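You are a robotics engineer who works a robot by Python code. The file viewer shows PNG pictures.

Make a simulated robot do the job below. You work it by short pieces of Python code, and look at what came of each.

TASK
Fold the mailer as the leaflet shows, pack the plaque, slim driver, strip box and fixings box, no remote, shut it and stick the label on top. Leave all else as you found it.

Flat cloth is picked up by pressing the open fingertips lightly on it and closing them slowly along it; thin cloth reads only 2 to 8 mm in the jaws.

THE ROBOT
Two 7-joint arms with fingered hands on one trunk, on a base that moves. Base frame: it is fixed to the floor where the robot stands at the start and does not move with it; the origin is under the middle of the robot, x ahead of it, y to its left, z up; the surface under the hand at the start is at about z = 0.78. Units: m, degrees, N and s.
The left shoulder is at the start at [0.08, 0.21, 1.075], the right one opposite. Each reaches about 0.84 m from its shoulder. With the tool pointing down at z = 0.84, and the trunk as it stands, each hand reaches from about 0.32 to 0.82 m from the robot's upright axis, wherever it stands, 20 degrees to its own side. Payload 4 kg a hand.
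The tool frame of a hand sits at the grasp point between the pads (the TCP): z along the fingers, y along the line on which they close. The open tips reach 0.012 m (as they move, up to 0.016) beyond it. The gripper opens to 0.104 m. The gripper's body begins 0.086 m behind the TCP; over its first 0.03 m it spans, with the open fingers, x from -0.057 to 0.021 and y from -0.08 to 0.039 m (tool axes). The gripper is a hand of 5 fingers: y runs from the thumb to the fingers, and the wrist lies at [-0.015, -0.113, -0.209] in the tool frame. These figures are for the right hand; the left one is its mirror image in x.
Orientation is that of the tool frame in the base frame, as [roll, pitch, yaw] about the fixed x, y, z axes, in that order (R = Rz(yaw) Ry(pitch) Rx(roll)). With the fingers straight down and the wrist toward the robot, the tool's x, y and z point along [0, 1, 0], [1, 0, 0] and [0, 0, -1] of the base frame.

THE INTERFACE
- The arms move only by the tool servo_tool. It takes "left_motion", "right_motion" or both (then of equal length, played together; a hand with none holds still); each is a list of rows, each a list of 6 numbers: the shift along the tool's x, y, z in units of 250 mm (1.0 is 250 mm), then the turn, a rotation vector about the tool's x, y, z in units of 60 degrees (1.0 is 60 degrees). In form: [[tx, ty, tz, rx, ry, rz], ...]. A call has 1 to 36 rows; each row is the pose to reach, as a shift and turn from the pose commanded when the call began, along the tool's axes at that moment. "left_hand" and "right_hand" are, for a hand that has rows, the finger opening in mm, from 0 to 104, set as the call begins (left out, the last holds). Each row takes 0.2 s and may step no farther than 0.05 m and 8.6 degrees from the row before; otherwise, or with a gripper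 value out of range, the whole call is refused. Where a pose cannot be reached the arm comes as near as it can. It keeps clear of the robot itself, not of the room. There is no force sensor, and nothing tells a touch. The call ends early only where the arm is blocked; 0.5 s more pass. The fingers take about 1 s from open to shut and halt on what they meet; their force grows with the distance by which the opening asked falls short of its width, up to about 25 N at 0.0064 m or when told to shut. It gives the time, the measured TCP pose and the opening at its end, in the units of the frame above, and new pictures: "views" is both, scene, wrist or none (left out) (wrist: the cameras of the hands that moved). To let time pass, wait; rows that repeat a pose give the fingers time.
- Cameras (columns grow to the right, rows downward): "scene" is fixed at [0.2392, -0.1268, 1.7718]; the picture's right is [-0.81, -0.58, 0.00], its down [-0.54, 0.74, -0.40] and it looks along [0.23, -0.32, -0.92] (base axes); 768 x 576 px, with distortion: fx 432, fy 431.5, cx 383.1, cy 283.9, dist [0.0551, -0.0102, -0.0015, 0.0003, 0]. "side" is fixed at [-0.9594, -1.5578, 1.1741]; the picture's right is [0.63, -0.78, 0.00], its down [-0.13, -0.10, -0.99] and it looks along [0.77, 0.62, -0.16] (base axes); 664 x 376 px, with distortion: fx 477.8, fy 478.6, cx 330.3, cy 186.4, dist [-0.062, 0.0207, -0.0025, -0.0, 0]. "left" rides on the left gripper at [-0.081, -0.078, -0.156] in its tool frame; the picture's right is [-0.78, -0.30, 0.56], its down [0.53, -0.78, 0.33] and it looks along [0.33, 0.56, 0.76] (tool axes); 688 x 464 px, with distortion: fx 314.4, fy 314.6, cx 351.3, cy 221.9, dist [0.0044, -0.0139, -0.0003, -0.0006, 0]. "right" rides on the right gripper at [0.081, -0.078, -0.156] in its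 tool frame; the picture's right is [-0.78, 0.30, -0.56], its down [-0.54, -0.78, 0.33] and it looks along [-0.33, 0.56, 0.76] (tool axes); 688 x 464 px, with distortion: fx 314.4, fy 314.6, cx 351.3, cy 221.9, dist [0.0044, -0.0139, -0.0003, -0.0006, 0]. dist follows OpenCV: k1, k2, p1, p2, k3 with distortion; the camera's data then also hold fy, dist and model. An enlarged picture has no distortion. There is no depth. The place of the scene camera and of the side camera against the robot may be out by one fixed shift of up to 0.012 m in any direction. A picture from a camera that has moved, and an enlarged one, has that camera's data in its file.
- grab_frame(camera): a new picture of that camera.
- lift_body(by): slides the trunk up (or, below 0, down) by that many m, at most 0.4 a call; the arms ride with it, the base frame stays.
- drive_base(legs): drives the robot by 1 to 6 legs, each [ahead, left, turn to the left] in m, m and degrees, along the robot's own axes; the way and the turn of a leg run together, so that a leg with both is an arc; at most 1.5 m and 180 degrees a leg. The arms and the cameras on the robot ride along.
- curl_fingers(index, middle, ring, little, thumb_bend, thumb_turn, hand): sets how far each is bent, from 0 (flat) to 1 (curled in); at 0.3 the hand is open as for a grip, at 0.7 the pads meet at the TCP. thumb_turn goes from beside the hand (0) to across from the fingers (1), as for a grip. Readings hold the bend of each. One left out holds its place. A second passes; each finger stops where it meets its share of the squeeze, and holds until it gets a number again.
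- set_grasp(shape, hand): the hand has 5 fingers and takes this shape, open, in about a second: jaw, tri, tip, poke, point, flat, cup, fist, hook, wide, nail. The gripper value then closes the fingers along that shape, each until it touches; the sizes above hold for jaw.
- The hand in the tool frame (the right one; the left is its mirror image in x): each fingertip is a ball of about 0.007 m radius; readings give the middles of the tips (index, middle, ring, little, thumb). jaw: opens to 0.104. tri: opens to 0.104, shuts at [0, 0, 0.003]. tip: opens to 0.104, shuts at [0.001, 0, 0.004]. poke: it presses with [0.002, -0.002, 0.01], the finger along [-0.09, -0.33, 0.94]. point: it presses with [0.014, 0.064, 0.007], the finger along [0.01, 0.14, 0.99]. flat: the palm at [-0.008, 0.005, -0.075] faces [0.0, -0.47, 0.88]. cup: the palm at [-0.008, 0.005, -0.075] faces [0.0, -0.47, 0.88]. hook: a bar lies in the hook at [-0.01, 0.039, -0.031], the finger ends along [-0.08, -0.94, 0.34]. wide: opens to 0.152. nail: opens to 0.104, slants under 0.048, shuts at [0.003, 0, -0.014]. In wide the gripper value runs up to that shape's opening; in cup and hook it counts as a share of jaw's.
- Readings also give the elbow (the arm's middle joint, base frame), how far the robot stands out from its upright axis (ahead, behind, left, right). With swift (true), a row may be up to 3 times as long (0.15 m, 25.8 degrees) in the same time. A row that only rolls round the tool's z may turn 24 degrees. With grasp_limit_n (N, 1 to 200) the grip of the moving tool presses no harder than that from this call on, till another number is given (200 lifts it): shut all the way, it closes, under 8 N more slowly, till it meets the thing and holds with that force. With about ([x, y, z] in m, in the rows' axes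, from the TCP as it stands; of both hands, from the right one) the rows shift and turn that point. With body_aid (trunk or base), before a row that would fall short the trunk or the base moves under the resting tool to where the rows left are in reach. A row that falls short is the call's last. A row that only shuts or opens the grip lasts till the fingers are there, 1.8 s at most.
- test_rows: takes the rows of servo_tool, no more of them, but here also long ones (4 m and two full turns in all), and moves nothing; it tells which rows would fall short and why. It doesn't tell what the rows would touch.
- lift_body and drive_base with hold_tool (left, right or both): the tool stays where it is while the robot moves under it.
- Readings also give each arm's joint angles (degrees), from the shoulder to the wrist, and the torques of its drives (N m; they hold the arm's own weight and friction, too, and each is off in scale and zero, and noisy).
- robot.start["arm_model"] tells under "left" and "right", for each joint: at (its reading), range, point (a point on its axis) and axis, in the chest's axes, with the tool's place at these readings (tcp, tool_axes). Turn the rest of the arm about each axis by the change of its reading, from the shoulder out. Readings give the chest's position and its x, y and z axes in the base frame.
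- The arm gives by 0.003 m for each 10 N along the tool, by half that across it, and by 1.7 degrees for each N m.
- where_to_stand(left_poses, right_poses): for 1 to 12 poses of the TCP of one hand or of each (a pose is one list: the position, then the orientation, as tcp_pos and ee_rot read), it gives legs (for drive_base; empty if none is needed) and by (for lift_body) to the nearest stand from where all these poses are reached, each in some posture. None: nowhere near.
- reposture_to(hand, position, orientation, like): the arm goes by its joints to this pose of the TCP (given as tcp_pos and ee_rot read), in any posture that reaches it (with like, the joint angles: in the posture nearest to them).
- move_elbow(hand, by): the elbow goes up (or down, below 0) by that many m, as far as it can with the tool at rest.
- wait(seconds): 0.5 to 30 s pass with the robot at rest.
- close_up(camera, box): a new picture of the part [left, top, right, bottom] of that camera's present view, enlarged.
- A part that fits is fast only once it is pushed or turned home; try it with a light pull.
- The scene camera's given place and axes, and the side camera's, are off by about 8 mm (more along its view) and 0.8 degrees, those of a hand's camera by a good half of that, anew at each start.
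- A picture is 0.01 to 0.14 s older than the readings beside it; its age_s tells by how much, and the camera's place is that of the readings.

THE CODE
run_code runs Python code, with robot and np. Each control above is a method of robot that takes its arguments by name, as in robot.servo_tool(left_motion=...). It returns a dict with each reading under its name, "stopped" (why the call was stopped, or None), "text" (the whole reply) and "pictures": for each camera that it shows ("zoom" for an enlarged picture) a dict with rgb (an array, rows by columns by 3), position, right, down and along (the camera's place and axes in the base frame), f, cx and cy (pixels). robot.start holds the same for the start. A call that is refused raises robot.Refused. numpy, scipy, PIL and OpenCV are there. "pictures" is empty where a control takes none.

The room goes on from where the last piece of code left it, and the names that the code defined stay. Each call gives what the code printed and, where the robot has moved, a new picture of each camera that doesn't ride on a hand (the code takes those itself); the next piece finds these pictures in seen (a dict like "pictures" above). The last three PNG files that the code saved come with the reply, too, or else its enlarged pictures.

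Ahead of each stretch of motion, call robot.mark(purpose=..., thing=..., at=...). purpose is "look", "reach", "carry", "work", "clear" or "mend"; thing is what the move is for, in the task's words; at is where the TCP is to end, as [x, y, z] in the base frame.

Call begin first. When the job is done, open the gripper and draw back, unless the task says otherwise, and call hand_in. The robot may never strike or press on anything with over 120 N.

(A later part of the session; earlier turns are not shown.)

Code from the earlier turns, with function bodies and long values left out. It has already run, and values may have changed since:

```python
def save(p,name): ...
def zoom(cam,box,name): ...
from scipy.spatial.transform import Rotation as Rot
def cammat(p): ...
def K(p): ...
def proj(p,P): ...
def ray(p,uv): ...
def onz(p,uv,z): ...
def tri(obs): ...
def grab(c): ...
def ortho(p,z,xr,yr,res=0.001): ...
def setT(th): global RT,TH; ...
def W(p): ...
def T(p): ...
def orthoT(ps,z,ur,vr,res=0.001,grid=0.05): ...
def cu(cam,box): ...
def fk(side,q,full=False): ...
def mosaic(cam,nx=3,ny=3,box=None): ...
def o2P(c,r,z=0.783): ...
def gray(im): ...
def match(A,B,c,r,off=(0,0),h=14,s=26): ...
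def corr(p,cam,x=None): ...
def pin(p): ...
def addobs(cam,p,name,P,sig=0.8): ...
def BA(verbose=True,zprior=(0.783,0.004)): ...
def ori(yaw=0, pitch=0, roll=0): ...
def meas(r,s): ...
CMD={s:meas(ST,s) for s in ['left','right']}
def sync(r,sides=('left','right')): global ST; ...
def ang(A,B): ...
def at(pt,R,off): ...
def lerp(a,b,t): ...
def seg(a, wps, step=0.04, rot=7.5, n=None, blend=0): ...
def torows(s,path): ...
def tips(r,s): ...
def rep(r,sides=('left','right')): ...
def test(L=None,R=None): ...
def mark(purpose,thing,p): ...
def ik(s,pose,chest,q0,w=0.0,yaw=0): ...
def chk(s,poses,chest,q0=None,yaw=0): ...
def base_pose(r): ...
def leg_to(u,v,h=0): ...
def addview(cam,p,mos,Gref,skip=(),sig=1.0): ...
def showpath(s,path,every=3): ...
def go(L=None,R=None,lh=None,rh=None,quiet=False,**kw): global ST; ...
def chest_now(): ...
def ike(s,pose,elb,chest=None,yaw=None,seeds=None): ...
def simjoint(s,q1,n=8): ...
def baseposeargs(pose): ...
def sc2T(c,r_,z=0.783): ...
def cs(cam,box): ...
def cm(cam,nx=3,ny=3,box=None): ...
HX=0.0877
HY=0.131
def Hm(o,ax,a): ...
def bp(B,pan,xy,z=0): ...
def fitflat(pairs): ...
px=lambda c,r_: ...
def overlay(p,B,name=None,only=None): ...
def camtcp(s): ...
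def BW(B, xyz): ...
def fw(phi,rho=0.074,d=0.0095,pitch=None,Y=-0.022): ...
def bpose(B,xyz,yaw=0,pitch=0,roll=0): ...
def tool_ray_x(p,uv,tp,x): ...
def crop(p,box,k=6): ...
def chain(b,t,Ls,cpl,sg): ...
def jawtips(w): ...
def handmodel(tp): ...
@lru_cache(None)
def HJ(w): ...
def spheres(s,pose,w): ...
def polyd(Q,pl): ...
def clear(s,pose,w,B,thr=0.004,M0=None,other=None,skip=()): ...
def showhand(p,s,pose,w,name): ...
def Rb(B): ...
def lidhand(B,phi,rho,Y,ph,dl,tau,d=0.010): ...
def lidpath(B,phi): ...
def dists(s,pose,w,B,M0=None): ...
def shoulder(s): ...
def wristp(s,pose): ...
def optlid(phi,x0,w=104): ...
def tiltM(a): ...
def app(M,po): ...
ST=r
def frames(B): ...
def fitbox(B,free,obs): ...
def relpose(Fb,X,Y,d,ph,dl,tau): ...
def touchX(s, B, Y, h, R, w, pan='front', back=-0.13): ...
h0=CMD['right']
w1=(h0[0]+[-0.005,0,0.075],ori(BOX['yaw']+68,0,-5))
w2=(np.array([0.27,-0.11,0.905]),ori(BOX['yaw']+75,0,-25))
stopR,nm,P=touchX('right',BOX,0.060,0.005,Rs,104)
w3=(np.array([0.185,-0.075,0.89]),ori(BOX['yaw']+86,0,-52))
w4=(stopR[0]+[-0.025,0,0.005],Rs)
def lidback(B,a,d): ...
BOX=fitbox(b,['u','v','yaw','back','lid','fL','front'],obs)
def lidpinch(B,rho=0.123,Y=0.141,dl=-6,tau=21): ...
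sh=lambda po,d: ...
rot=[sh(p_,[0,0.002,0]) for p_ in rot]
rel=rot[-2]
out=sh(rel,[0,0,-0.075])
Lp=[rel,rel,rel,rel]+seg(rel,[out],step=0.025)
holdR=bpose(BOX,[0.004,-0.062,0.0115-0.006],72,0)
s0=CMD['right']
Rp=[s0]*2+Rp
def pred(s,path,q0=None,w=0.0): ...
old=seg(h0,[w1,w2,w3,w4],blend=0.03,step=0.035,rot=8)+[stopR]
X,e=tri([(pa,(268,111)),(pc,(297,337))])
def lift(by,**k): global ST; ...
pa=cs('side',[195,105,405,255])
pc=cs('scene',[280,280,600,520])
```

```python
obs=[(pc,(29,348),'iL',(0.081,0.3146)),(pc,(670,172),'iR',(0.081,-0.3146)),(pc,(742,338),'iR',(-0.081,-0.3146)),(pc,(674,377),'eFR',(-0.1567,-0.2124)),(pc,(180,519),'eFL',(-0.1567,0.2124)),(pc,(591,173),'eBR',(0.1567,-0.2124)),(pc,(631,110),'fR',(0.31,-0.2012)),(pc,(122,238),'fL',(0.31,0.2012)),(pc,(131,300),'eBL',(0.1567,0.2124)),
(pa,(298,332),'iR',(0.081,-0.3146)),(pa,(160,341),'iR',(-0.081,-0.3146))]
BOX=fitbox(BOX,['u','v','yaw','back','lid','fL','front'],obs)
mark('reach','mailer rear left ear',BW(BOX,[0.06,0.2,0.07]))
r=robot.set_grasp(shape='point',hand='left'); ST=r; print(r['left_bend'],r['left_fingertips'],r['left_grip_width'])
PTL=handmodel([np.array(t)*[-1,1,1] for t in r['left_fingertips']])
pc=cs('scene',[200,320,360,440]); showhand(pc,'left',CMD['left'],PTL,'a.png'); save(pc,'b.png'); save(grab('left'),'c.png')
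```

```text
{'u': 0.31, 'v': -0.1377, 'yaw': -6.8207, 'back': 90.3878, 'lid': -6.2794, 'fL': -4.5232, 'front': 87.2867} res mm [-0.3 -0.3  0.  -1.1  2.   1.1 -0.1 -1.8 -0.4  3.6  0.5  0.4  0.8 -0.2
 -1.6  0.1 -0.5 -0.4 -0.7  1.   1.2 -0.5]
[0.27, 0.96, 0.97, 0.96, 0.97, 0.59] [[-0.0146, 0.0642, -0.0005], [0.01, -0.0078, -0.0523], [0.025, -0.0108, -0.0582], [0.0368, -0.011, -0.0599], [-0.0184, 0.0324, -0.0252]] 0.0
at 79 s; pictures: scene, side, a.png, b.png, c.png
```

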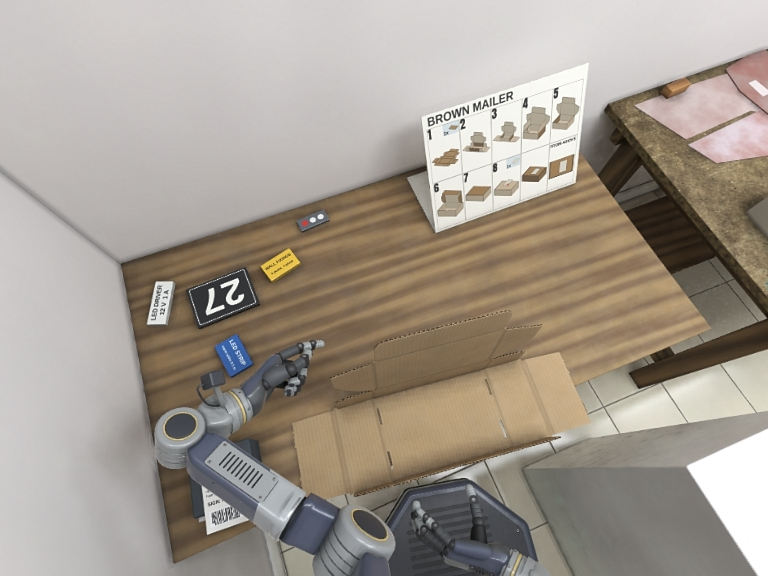

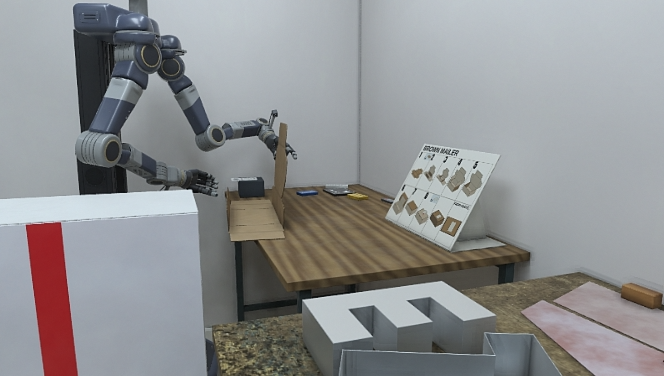

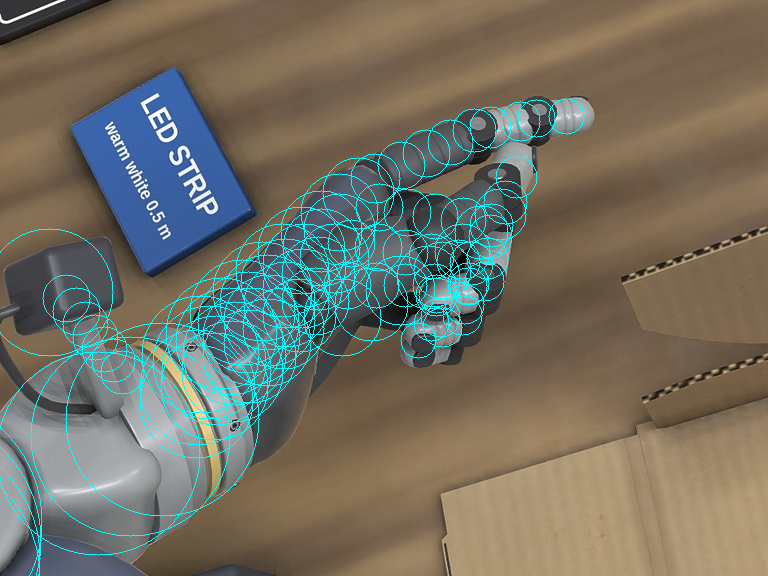

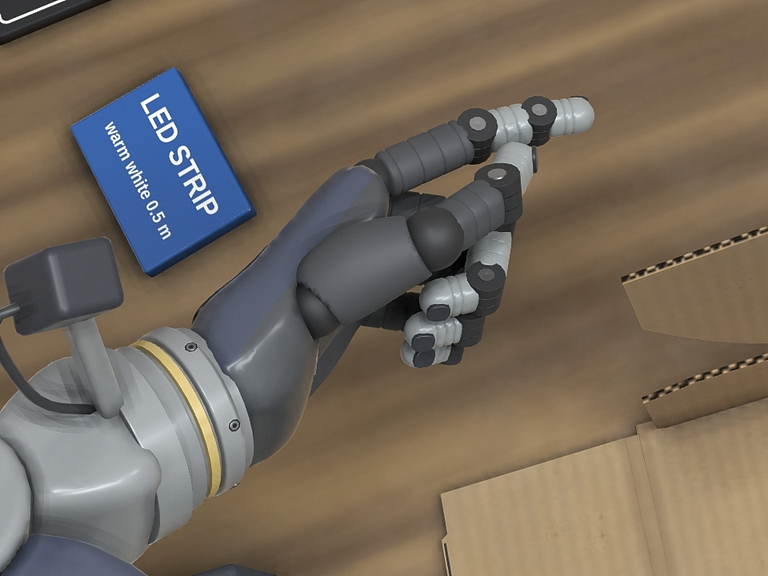

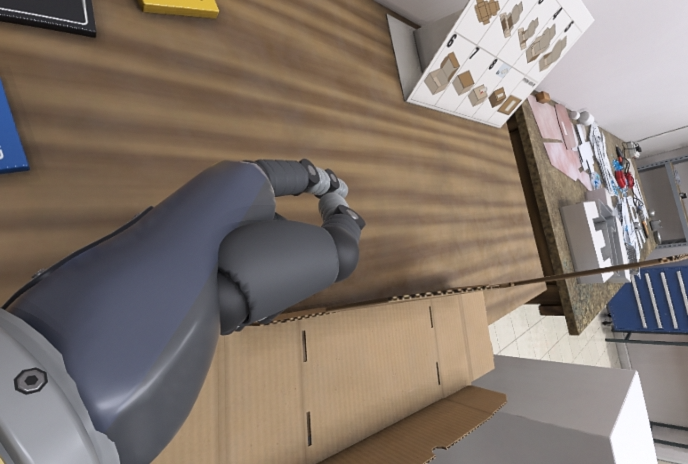

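```python
BOX.update(fL=-2,lid=-7)
PTIP=np.array([0.0146,0.0642,-0.0005]); PT_=PTL
def earpose(s,B,ear,th,r_,h,ypr,tip,d=0.0095):
    g=1 if s=='left' else -1; sx=1 if ear[1]=='B' else -1
    b=dict(B); b[ear]=th; P=bp(b,ear,(sx*(HX+h),g*(HY+r_)),-d)
    return at(P,ori(B['yaw']+g*ypr[0],ypr[1],g*ypr[2]),np.array(tip)*[-g,1,1])
RE=np.array([[0,0.066,0.048,-5,-22,-42],[45,0.064,0.042,-18,-12,-38],[90,0.062,0.034,-35,4,-24],[125,0.062,0.030,-40,12,-12],[152,0.062,0.030,-42,16,-4]],float)
def rear(s,B,th,d=0.0095):
    v=[np.interp(th,RE[:,0],RE[:,i]) for i in range(1,6)]
    return earpose(s,B,'eBL' if s=='left' else 'eBR',th,v[0],v[1],v[2:],PTIP,d)
holdR=bpose(BOX,[0.004,-0.066,0.0115-0.006],72,0)
for th in [0,20,45,70,90,110,130,150]:
    b=dict(BOX); b['eBL']=th; po=rear('left',BOX,th); print(th,round(np.linalg.norm(wristp('left',po)-shoulder('left')),3),clear('left',po,PT_,b,0.010,other=('right',holdR,90)))
st=rear('left',BOX,0,0.022); st0=(st[0]+Rb(BOX)@[0.0,0.035,0.03],st[1])
Lin=seg(CMD['left'],[st0,st],blend=0.02,step=0.03,rot=8)
print([clear('left',po,PT_,BOX,0.008) for po in Lin])
s0=CMD['right']
Rp=seg(s0,[(np.array([0.19,-0.11,0.905]),ori(BOX['yaw']+86,0,-48)),(np.array([0.265,-0.17,0.91]),ori(BOX['yaw']+76,0,-18)),(holdR[0]+[-0.004,0,0.09],ori(BOX['yaw']+72,0,-3)),(holdR[0]+[0,0,0.016],holdR[1])],blend=0.03,step=0.035,rot=8)+[holdR]
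print([clear('right',po,90,BOX,0.008) for po in Rp],len(Lin),len(Rp))
E,Q=pred('right',Rp); print(E[::2].round(2).tolist())
Lsw=[rear('left',BOX,a) for a in np.linspace(0,150,13)]
E,Q=pred('left',Lin+Lsw); print(Q[::3].round(0))
test(L=Lin+Lsw,R=Rp)
```

```text
0 0.447 indexM/eBL:3 indexT/eBL:-1 thumbT/eBL:6
20 0.442 indexM/eBL:7 indexT/eBL:-1 thumbT/eBL:2
45 0.438 indexM/eBL:10 indexT/eBL:-1 thumbT/eBL:5
70 0.429 indexM/eBL:9 indexT/eBL:0
90 0.43 indexM/eBL:7 indexT/eBL:0
110 0.42 indexM/eBL:5 indexT/eBL:-1
130 0.417 indexM/eBL:4 indexT/eBL:0
150 0.417 indexM/eBL:4 indexT/eBL:-1
['', '', '', '', '', '', 'thumbT/eBL:1']
['', '', '', '', '', '', '', '', '', '', '', 'indexT/base:-5 middleT/base:-5 ringT/base:-2 thumbT/base:-5 indexT/table:-2 middleT/table:-2 ringT/table:1 thumbT/table:-2'] 7 12
[[-0.16, -0.42, 1.07], [-0.13, -0.45, 1.07], [-0.11, -0.44, 1.06], [-0.09, -0.37, 1.03], [-0.04, -0.27, 1.02], [-0.02, -0.25, 1.03]]
[[  15.   29.   36.   69.   38. -108.    0.    0.]
 [  16.   21.   32.   74.   32. -103.  -14.    0.]
 [  11.   13.   30.   74.   32.  -90.  -18.    0.]
 [  12.    7.   30.   78.   36.  -92.  -30.    0.]
 [  10.    1.   29.   81.   42.  -88.  -49.    0.]
 [   7.   -6.   24.   83.   51.  -78.  -68.    0.]
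 [   4.  -12.   16.   85.   58.  -60.  -78.    0.]]
every row is in reach
left fingertips at the last pose, as now bent (base frame): [[0.278, -0.25, 0.81], [0.293, -0.163, 0.838], [0.307, -0.157, 0.842], [0.319, -0.155, 0.843], [0.27, -0.214, 0.827]]
right fingertips at the last pose, as now bent (base frame): [[0.188, -0.304, 0.785], [0.197, -0.318, 0.785], [0.207, -0.332, 0.788], [0.214, -0.344, 0.805], [0.103, -0.365, 0.786]]
at 79 s; pictures: scene, side
```

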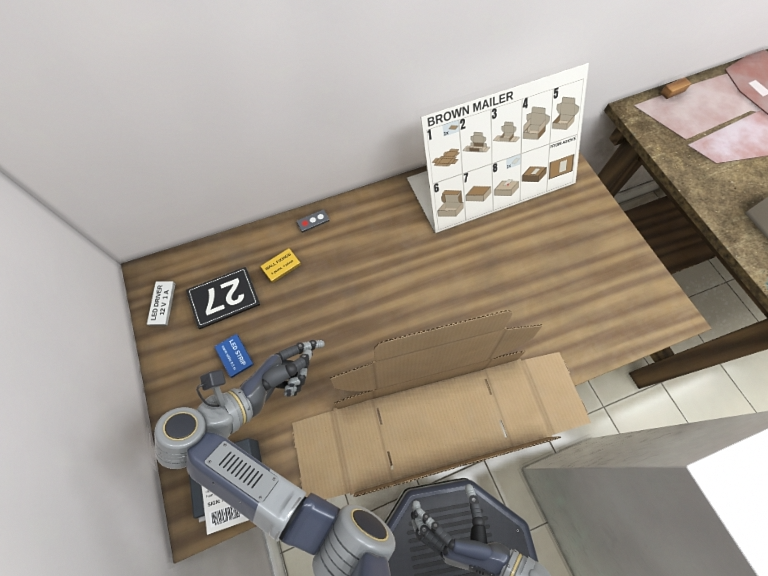

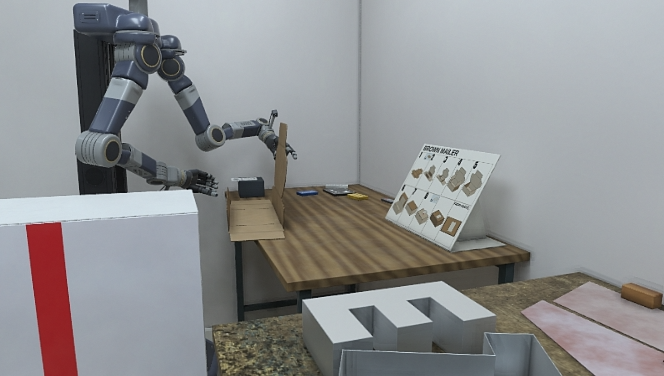

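```python
RE[0,1]=0.069; RE[1,1]=0.068; RE[2,1]=0.064
st=rear('left',BOX,0,0.018); st0=(st[0]+Rb(BOX)@[0.0,0.035,0.03],st[1])
Lin=seg(CMD['left'],[st0,st],blend=0.02,n=len(Rp))
mark('reach','mailer rear left ear',st[0])
r=go(L=Lin,R=Rp); print(tips(r,'right').round(4))
pc=cs('scene',[270,310,480,470]); overlay(pc,BOX,'a.png'); overlay(corr(grab('left'),'left'),BOX,'b.png'); overlay(corr(grab('right'),'right'),BOX,'c.png')
```

```text
t 82.0 stopped None
left tcp [0.378  0.0696 0.8412] err mm [-0.5 -2.1 -4.6] deg 0.36 w 0.0963 elbow [0.093 0.089 1.028]
   q [11.6, 12.5, 29.4, 73.9, 33.0, -90.4, -19.1] tq [0.64, 7.9, -0.5, 5.53, 0.65, -0.08, -0.05]
right tcp [ 0.3057 -0.2056  0.7932] err mm [-0.4 -1.9  4.7] deg 0.95 w 0.0868 elbow [-0.026 -0.269  1.025]
   q [-54.2, 10.0, 51.5, 75.2, 30.0, -73.0, -82.3] tq [1.15, 2.63, -0.26, 2.29, -0.52, 0.44, -0.24]
[[ 0.3221 -0.1564  0.7898]
 [ 0.3358 -0.1642  0.7914]
 [ 0.3534 -0.1693  0.7933]
 [ 0.3658 -0.1763  0.8108]
 [ 0.2827 -0.2545  0.7894]]
at 82 s; pictures: scene, side, a.png, b.png, c.png
```

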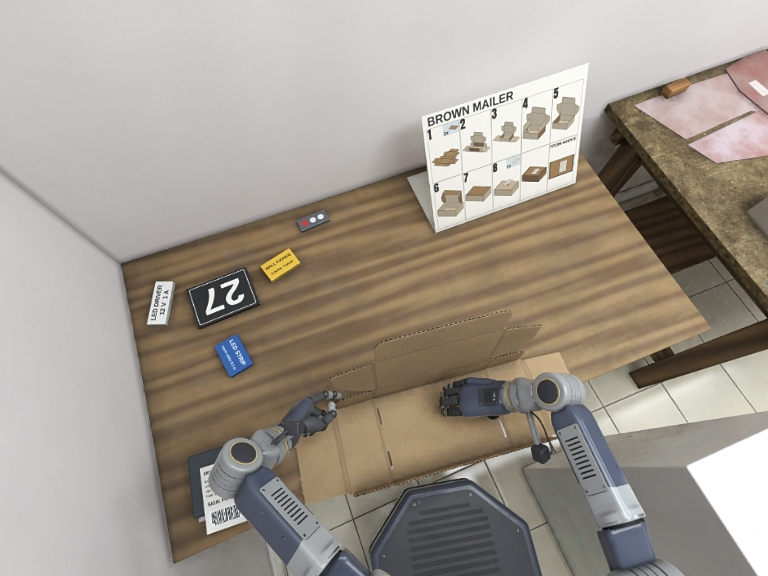

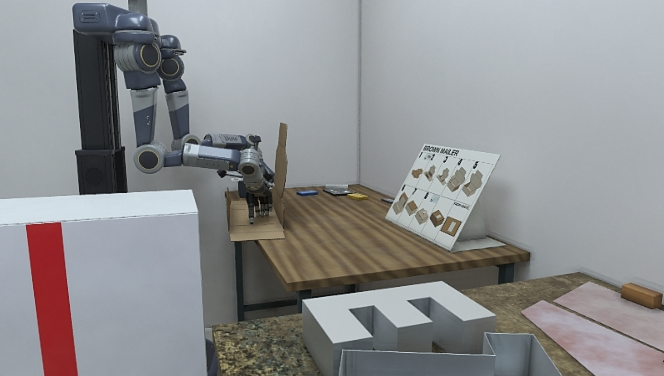

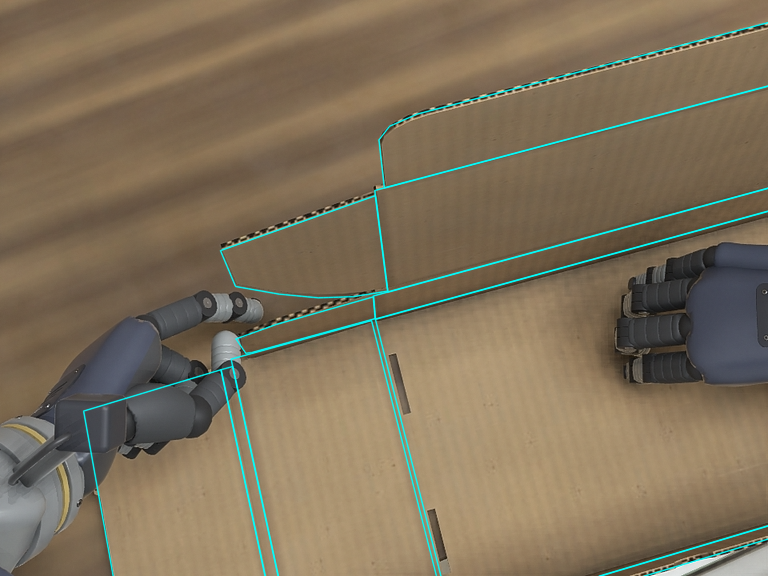

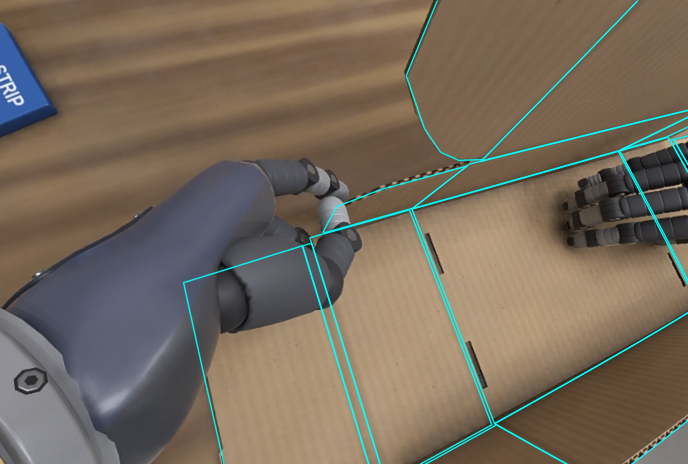

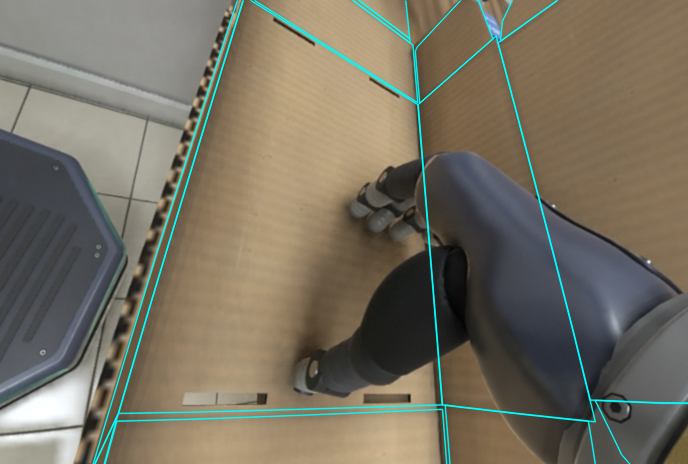

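```python
def nudge(s,k=0.5):
    m=meas(ST,s); CMD[s]=lerp(CMD[s],m,k)
nudge('left',0.65)
Lsw=seg(CMD['left'],[rear('left',BOX,a) for a in np.linspace(0,148,13)],step=0.016,rot=7)
mark('work','mailer rear left ear',Lsw[-1][0])
r=go(L=Lsw)
b=dict(BOX); b['eBL']=148
pc=cs('scene',[310,340,480,470]); overlay(pc,b,'a.png'); overlay(corr(grab('left'),'left'),b,'b.png'); overlay(corr(grab('right'),'right'),b,'c.png')
```

```text
t 84.9 stopped None
left tcp [ 0.3366 -0.0029  0.7962] err mm [0.3 1.9 2.3] deg 0.32 w 0.0963 elbow [-0.038  0.107  1.033]
   q [4.3, -12.6, 14.8, 85.0, 59.6, -56.4, -80.4] tq [-0.01, 3.56, -1.24, 5.94, 1.3, -0.28, 0.01]
at 85 s; pictures: scene, side, a.png, b.png, c.png
```

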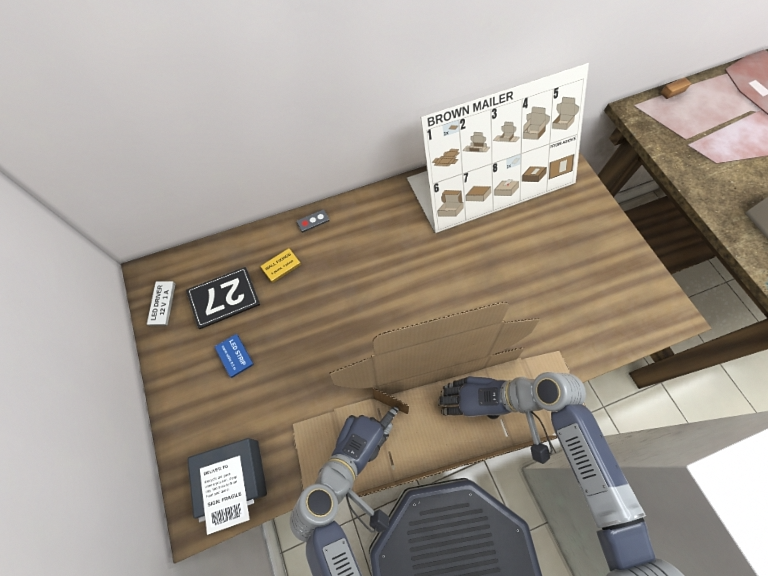

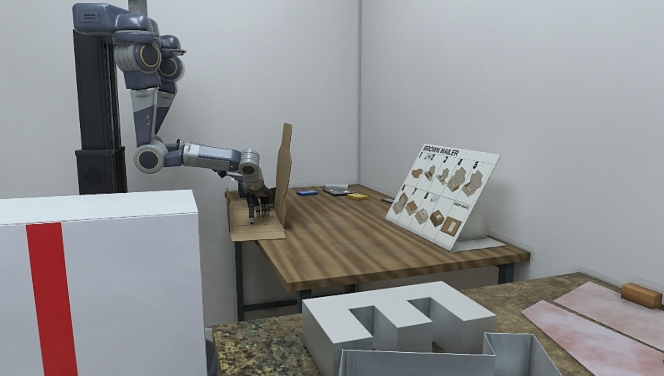

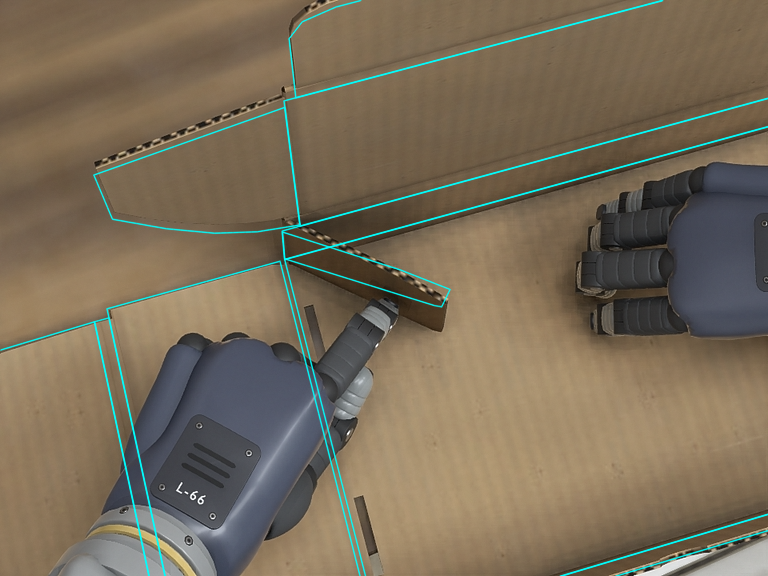

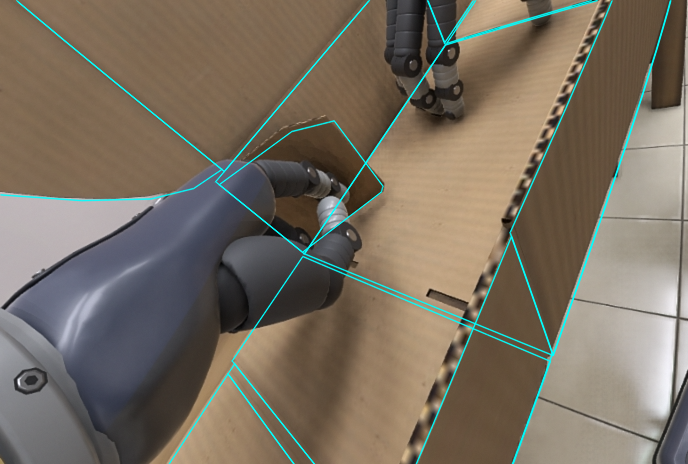

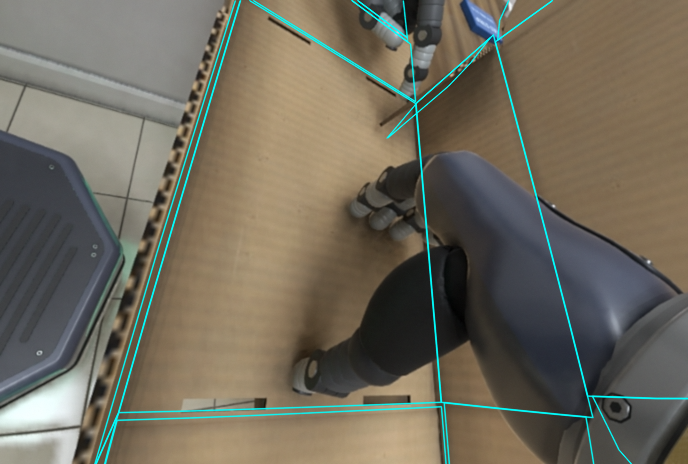

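```python
RE[-1,0]=160
Lp=[rear('left',BOX,a) for a in [154,157,157]]+seg(rear('left',BOX,157),[rear('left',BOX,a) for a in [140,120,100]]+[rear('left',BOX,85,0.02)],step=0.022)
r=go(L=Lp)
b=dict(BOX); b['eBL']=90
pc=cs('scene',[310,340,480,470]); overlay(pc,b,'a.png'); overlay(corr(grab('left'),'left'),b,'b.png')
```

```text
t 87.3 stopped None
left tcp [0.3125 0.0662 0.8094] err mm [-0.2  0.5  1.2] deg 0.22 w 0.0963 elbow [0.018 0.092 1.021]
   q [10.6, -2.0, 27.8, 81.0, 46.8, -85.5, -63.8] tq [0.83, 3.39, 0.26, 5.45, 1.01, -0.3, -0.13]
at 87 s; pictures: scene, side, a.png, b.png
```

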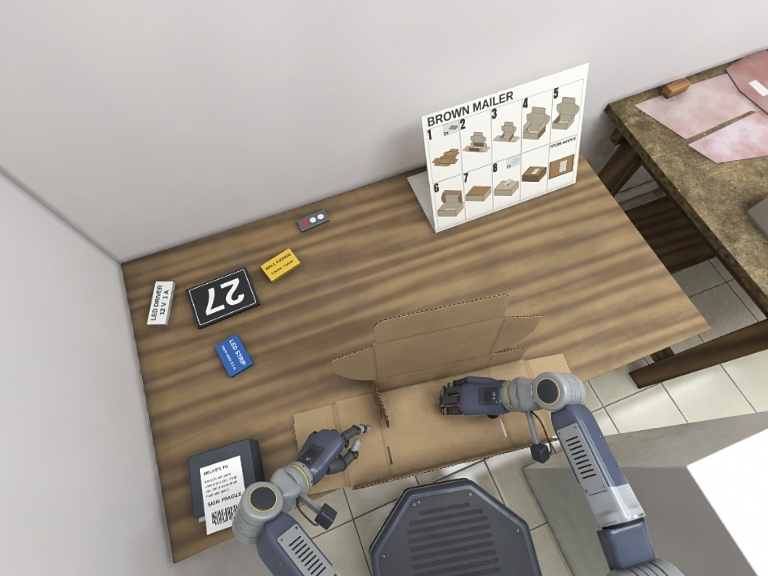

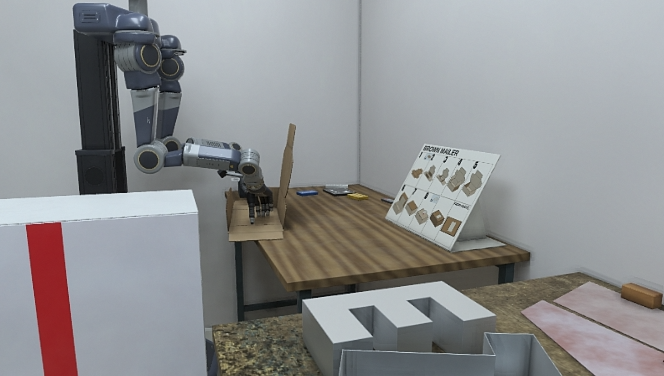

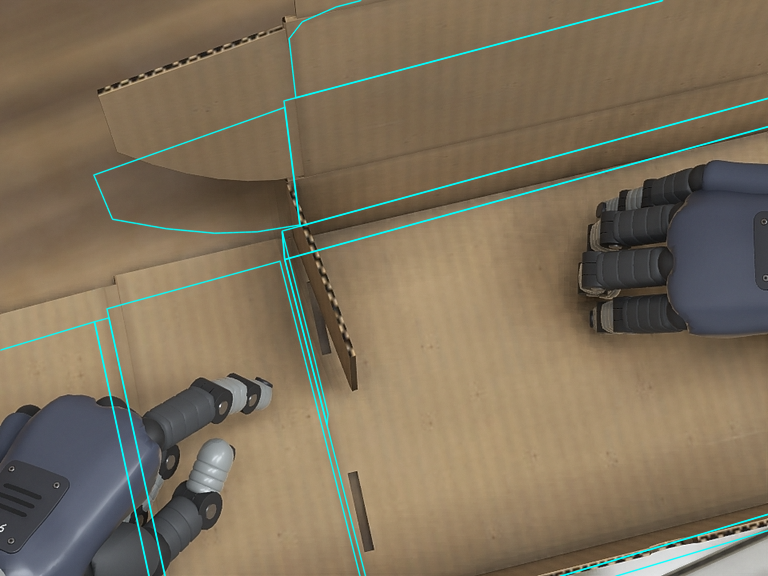

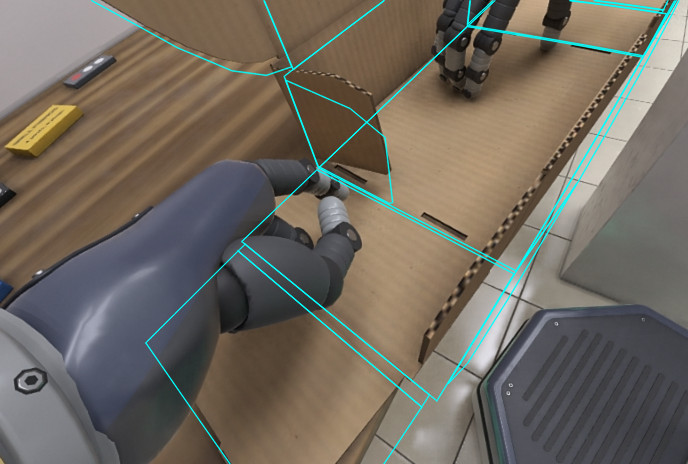

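```python
pc=cs('scene',[280,280,600,520]); pa=cs('side',[195,105,405,255]); save(pc,'a.png'); save(pa,'b.png')
```

```text
at 87 s; pictures: a.png, b.png
```

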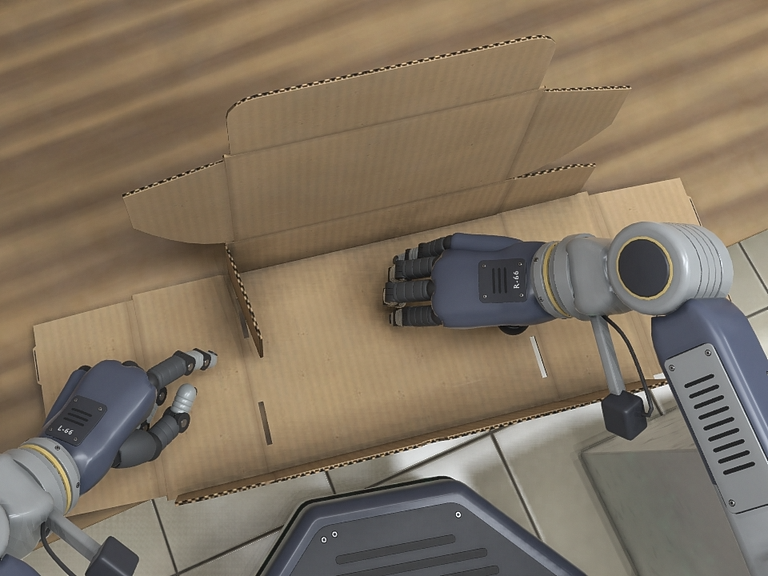

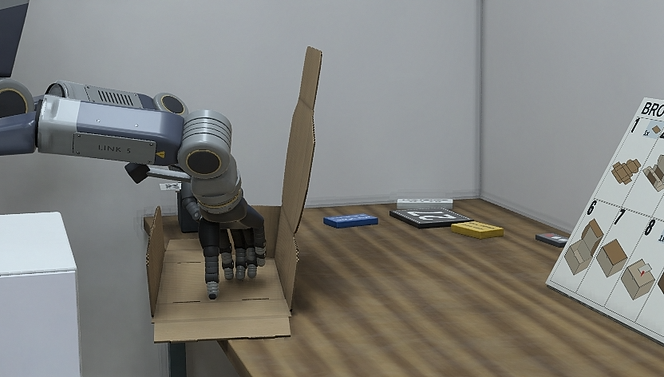

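```python
obs=[(pc,(33,325),'iL',(0.081,0.3146)),(pc,(680,178),'iR',(0.081,-0.3146)),(pc,(131,295),'oL',(0.0875,0.2222)),(pc,(585,192),'oR',(0.0875,-0.2222)),(pc,(175,501),'eFL',(-0.1567,0.2124)),(pc,(596,164),'eBR',(0.1567,-0.2124)),(pc,(631,88),'fR',(0.31,-0.2012)),(pc,(123,196),'fL',(0.31,0.2012)),(pc,(262,341),'eBL',(0.1567,0.2124)),(pc,(262,356),'eBL',(0.0901,0.2124)),
(pa,(290,335),'iR',(0.081,-0.3146)),(pa,(154,342),'iR',(-0.081,-0.3146)),(pa,(147,264),'eFR',(-0.1567,-0.2124)),(pa,(298,263),'eBR',(0.1567,-0.2124))]
b=dict(BOX); b['eBL']=97
BOX=fitbox(b,['u','v','yaw','back','lid','fL','front','eBL'],obs); overlay(pc,BOX,'a.png')
def earangle(s,pose,w,B,ear,a0=0):
    # the ear angle at which the hand just touches it from outside
    for a in np.arange(170,a0-1,-1.0):
        b=dict(B); b[ear]=a; n,D=dists(s,pose,w,b)
        if D[ear].min()<0: return a+1,n[D[ear].argmin()]
    return None
def fe(s,B,X,Y,h=0.05,yaw=0,pitch=0,roll=0,w=40):
    g=1 if s=='left' else -1
    return at(BW(B,[X,g*Y,h]),ori(B['yaw']+g*yaw,pitch,g*roll),[-g*0.006,w/2000+0.0072,0.0035])
for X,Y,yaw in [(-0.113,0.185,0),(-0.09,0.187,0),(-0.07,0.18,0),(-0.052,0.165,0),(-0.045,0.145,0),(-0.045,0.12,0),(-0.045,0.10,0),(-0.045,0.092,0),(-0.045,0.085,0)]:
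    po=fe('left',BOX,X,Y,0.055,yaw,0,0); ea=earangle('left',po,40,BOX,'eFL',-10); b=dict(BOX); b['eFL']=ea[0] if ea else 0
    print(X,Y,ea,clear('left',po,40,b,0.006,other=('right',CMD['right'],90)))
```

```text
{'u': 0.3144, 'v': -0.1415, 'yaw': -9.2843, 'back': 81.8998, 'lid': -1.2654, 'fL': -1.5737, 'front': 88.4693, 'eBL': 99.7856} res mm [-0.3  0.3 -0.1 -0.2  0.5  0.4  2.3 -0.2 -0.5  1.1  0.2  1.4  0.9 -0.3
 -0.3  0.  -0.9 -4.1  0.  -0.6  1.  -0.4 -0.5 -1.4  1.4  2.3 -0.9 -2.5]
-0.113 0.185 (np.float64(5.0), np.str_('middleM')) indexM/eFL:4 middleM/eFL:0 middleT/eFL:4
-0.09 0.187 (np.float64(24.0), np.str_('indexM')) indexP/eFL:5 indexM/eFL:0 indexT/eFL:3 middleM/eFL:3
-0.07 0.18 (np.float64(45.0), np.str_('indexM')) indexP/eFL:5 indexM/eFL:0 indexT/eFL:3
-0.052 0.165 (np.float64(68.0), np.str_('indexM')) indexP/eFL:6 indexM/eFL:1 indexT/eFL:3
-0.045 0.145 (np.float64(89.0), np.str_('indexM')) indexM/eFL:1 indexT/eFL:2
-0.045 0.12 (np.float64(117.0), np.str_('indexT')) thumbT/front:0 indexM/eFL:3 indexT/eFL:0 thumbT/eFL:4
-0.045 0.1 (np.float64(136.0), np.str_('indexT')) thumbT/front:0 indexT/eFL:0
-0.045 0.092 (np.float64(142.0), np.str_('indexT')) thumbT/front:0 indexT/eFL:1
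-0.045 0.085 (np.float64(146.0), np.str_('indexT')) thumbT/front:0 indexT/eFL:1
at 87 s; pictures: a.png
```

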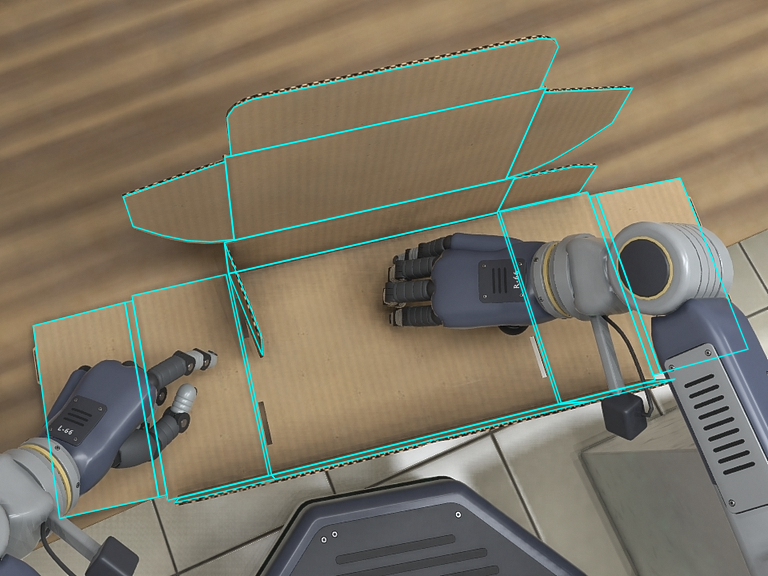

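```python
w=44
stp=fe('left',BOX,-0.124,0.186,0.055,w=w); hi=fe('left',BOX,-0.124,0.186,0.115,w=w)
mid_=(hi[0]+Rb(BOX)@[0.03,0.01,0.012],lerp(CMD['left'],hi,0.85)[1])
Lp=seg(CMD['left'],[(CMD['left'][0]+[-0.01,0.01,0.075],lerp(CMD['left'],hi,0.4)[1]),mid_],blend=0.03,step=0.035,rot=8)
print([clear('left',po,PT_,BOX,0.008) for po in Lp],'|',clear('left',mid_,104,BOX,0.015))
Lq=seg(mid_,[hi,stp],blend=0.02,step=0.025); print([clear('left',po,50,BOX,0.005) for po in Lq])
sw=seg(stp,[fe('left',BOX,X,Y,0.055,w=w) for X,Y in [(-0.09,0.187),(-0.07,0.181),(-0.053,0.166),(-0.0435,0.145),(-0.0435,0.12),(-0.0435,0.093)]],step=0.016)
test(L=Lp+Lq+sw)
mark('reach','mailer front left ear',stp[0])
r=go(L=Lp,quiet=True)
r=robot.set_grasp(shape='jaw',hand='left'); ST=r
r=go(L=[mid_]+Lq,lh=w,quiet=True)
mark('work','mailer front left ear',sw[-1][0])
r=go(L=sw)
b=dict(BOX); b['eFL']=141
pc=cs('scene',[310,390,480,520]); overlay(pc,b,'a.png'); overlay(corr(grab('left'),'left'),b,'b.png'); overlay(corr(grab('right'),'right'),b,'c.png')
```

```text
['', '', '', '', ''] | 
['', '', '', 'middleM/eFL:4']
every row is in reach
left fingertips at the last pose, as now bent (base frame): [[0.24, -0.218, 0.842], [0.203, -0.153, 0.898], [0.211, -0.14, 0.904], [0.219, -0.131, 0.908], [0.213, -0.199, 0.869]]
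t 95.6 stopped None
left tcp [ 0.2599 -0.0314  0.8422] err mm [1.2 0.7 0.7] deg 0.56 w 0.046 elbow [-0.145  0.055  1.093]
   q [29.4, -37.4, -29.4, 111.0, -20.2, -40.6, 3.8] tq [-0.2, -0.61, -1.81, 5.93, 0.15, 1.08, -0.1]
at 96 s; pictures: scene, side, a.png, b.png, c.png
```

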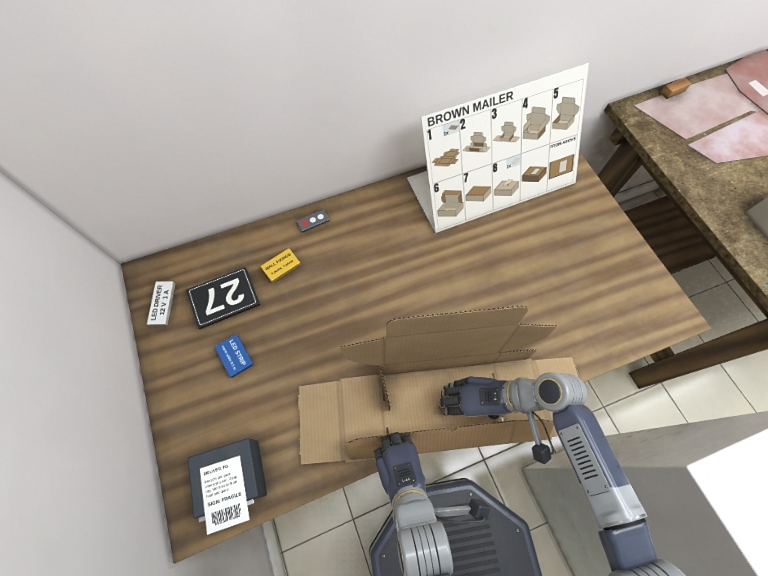

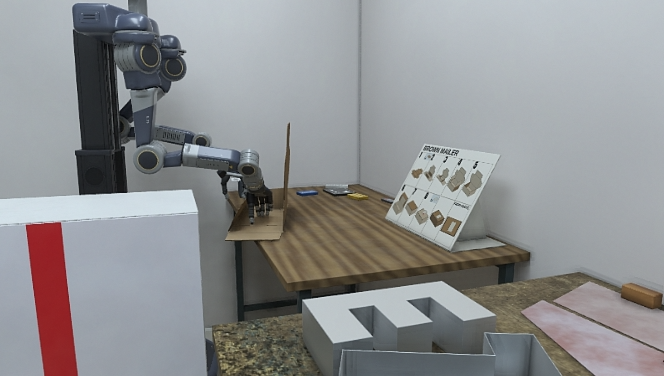

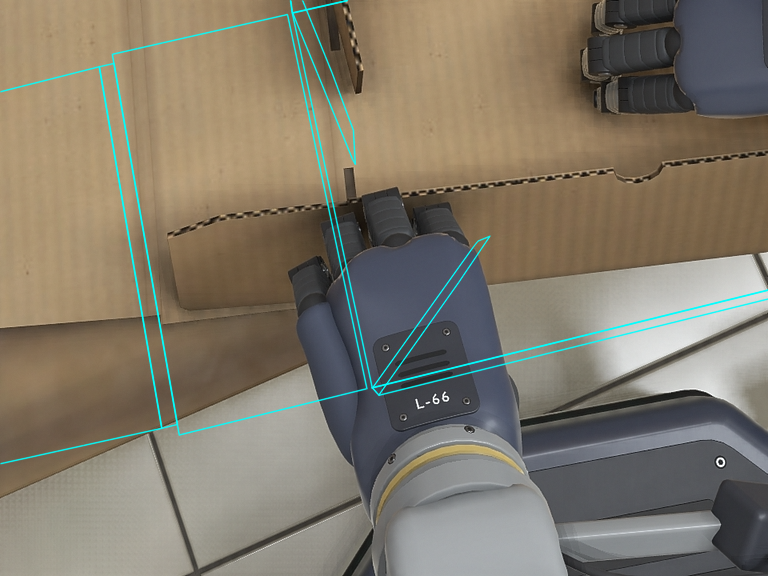

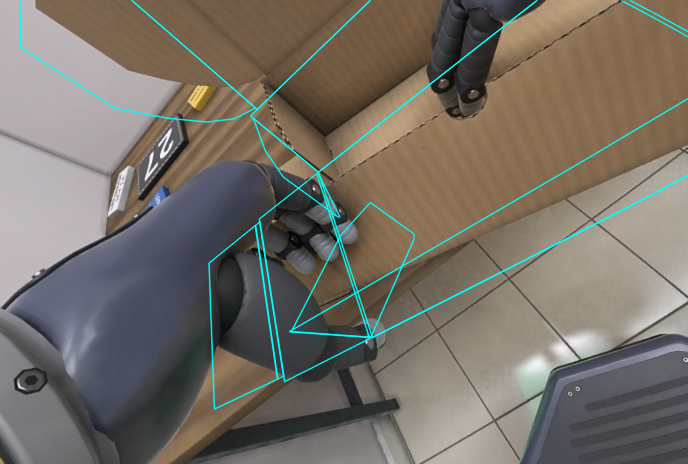

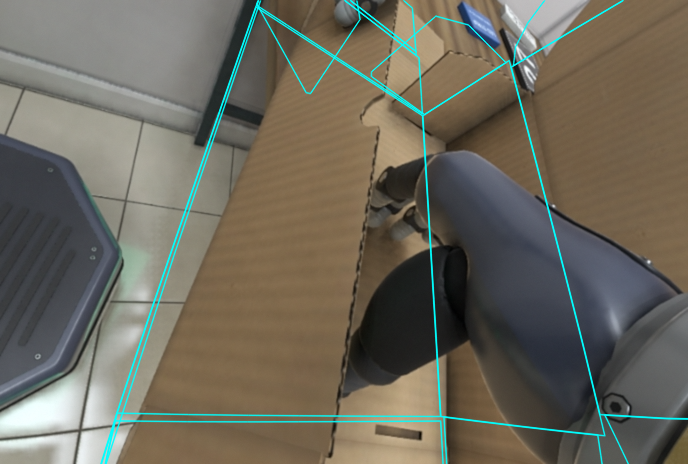

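```python
def err(s):
    p,R=meas(ST,s); return ((p-CMD[s][0])*1000).round(1),np.degrees(Rot.from_matrix(CMD[s][1].T@R).as_rotvec()).round(2)
print(err('right'),ST['right_fingertips'],tips(ST,'right').round(4))
bk=(CMD['left'][0]+[-0.055,0.02,0.015],CMD['left'][1])
mark('mend','mailer front left ear',bk[0])
r=go(L=seg(CMD['left'],[bk],step=0.02))
print(err('right'))
pc=cs('scene',[280,280,600,520]); pa=cs('side',[195,105,405,255]); save(pc,'a.png'); save(pa,'b.png'); zoom('right',[270,150,430,270],'c.png')
```

```text
(array([-0.4, -1. ,  4.5]), array([-1.4 , -0.4 ,  0.27])) [[0.0057, 0.0515, 0.0042], [-0.0083, 0.0537, 0.0041], [-0.0281, 0.0529, 0.0009], [-0.0424, 0.0521, -0.0166], [0.0002, -0.0547, 0.0034]] [[ 0.3224 -0.1556  0.79  ]
 [ 0.336  -0.1596  0.7903]
 [ 0.3536 -0.1687  0.7936]
 [ 0.3659 -0.1759  0.8112]
 [ 0.2824 -0.2541  0.7883]]
t 96.9 stopped None
left tcp [ 0.2039 -0.0123  0.857 ] err mm [ 0.3 -0.3  0.5] deg 0.32 w 0.0422 elbow [-0.193  0.078  1.139]
   q [19.7, -48.9, -21.0, 118.2, -19.9, -34.8, 5.4] tq [0.02, -3.19, -1.11, 6.08, -0.03, 0.67, -0.06]
(array([-1.1, -1.1,  4.8]), array([-1.  , -0.3 , -0.22]))
at 97 s; pictures: scene, side, a.png, b.png, c.png
```

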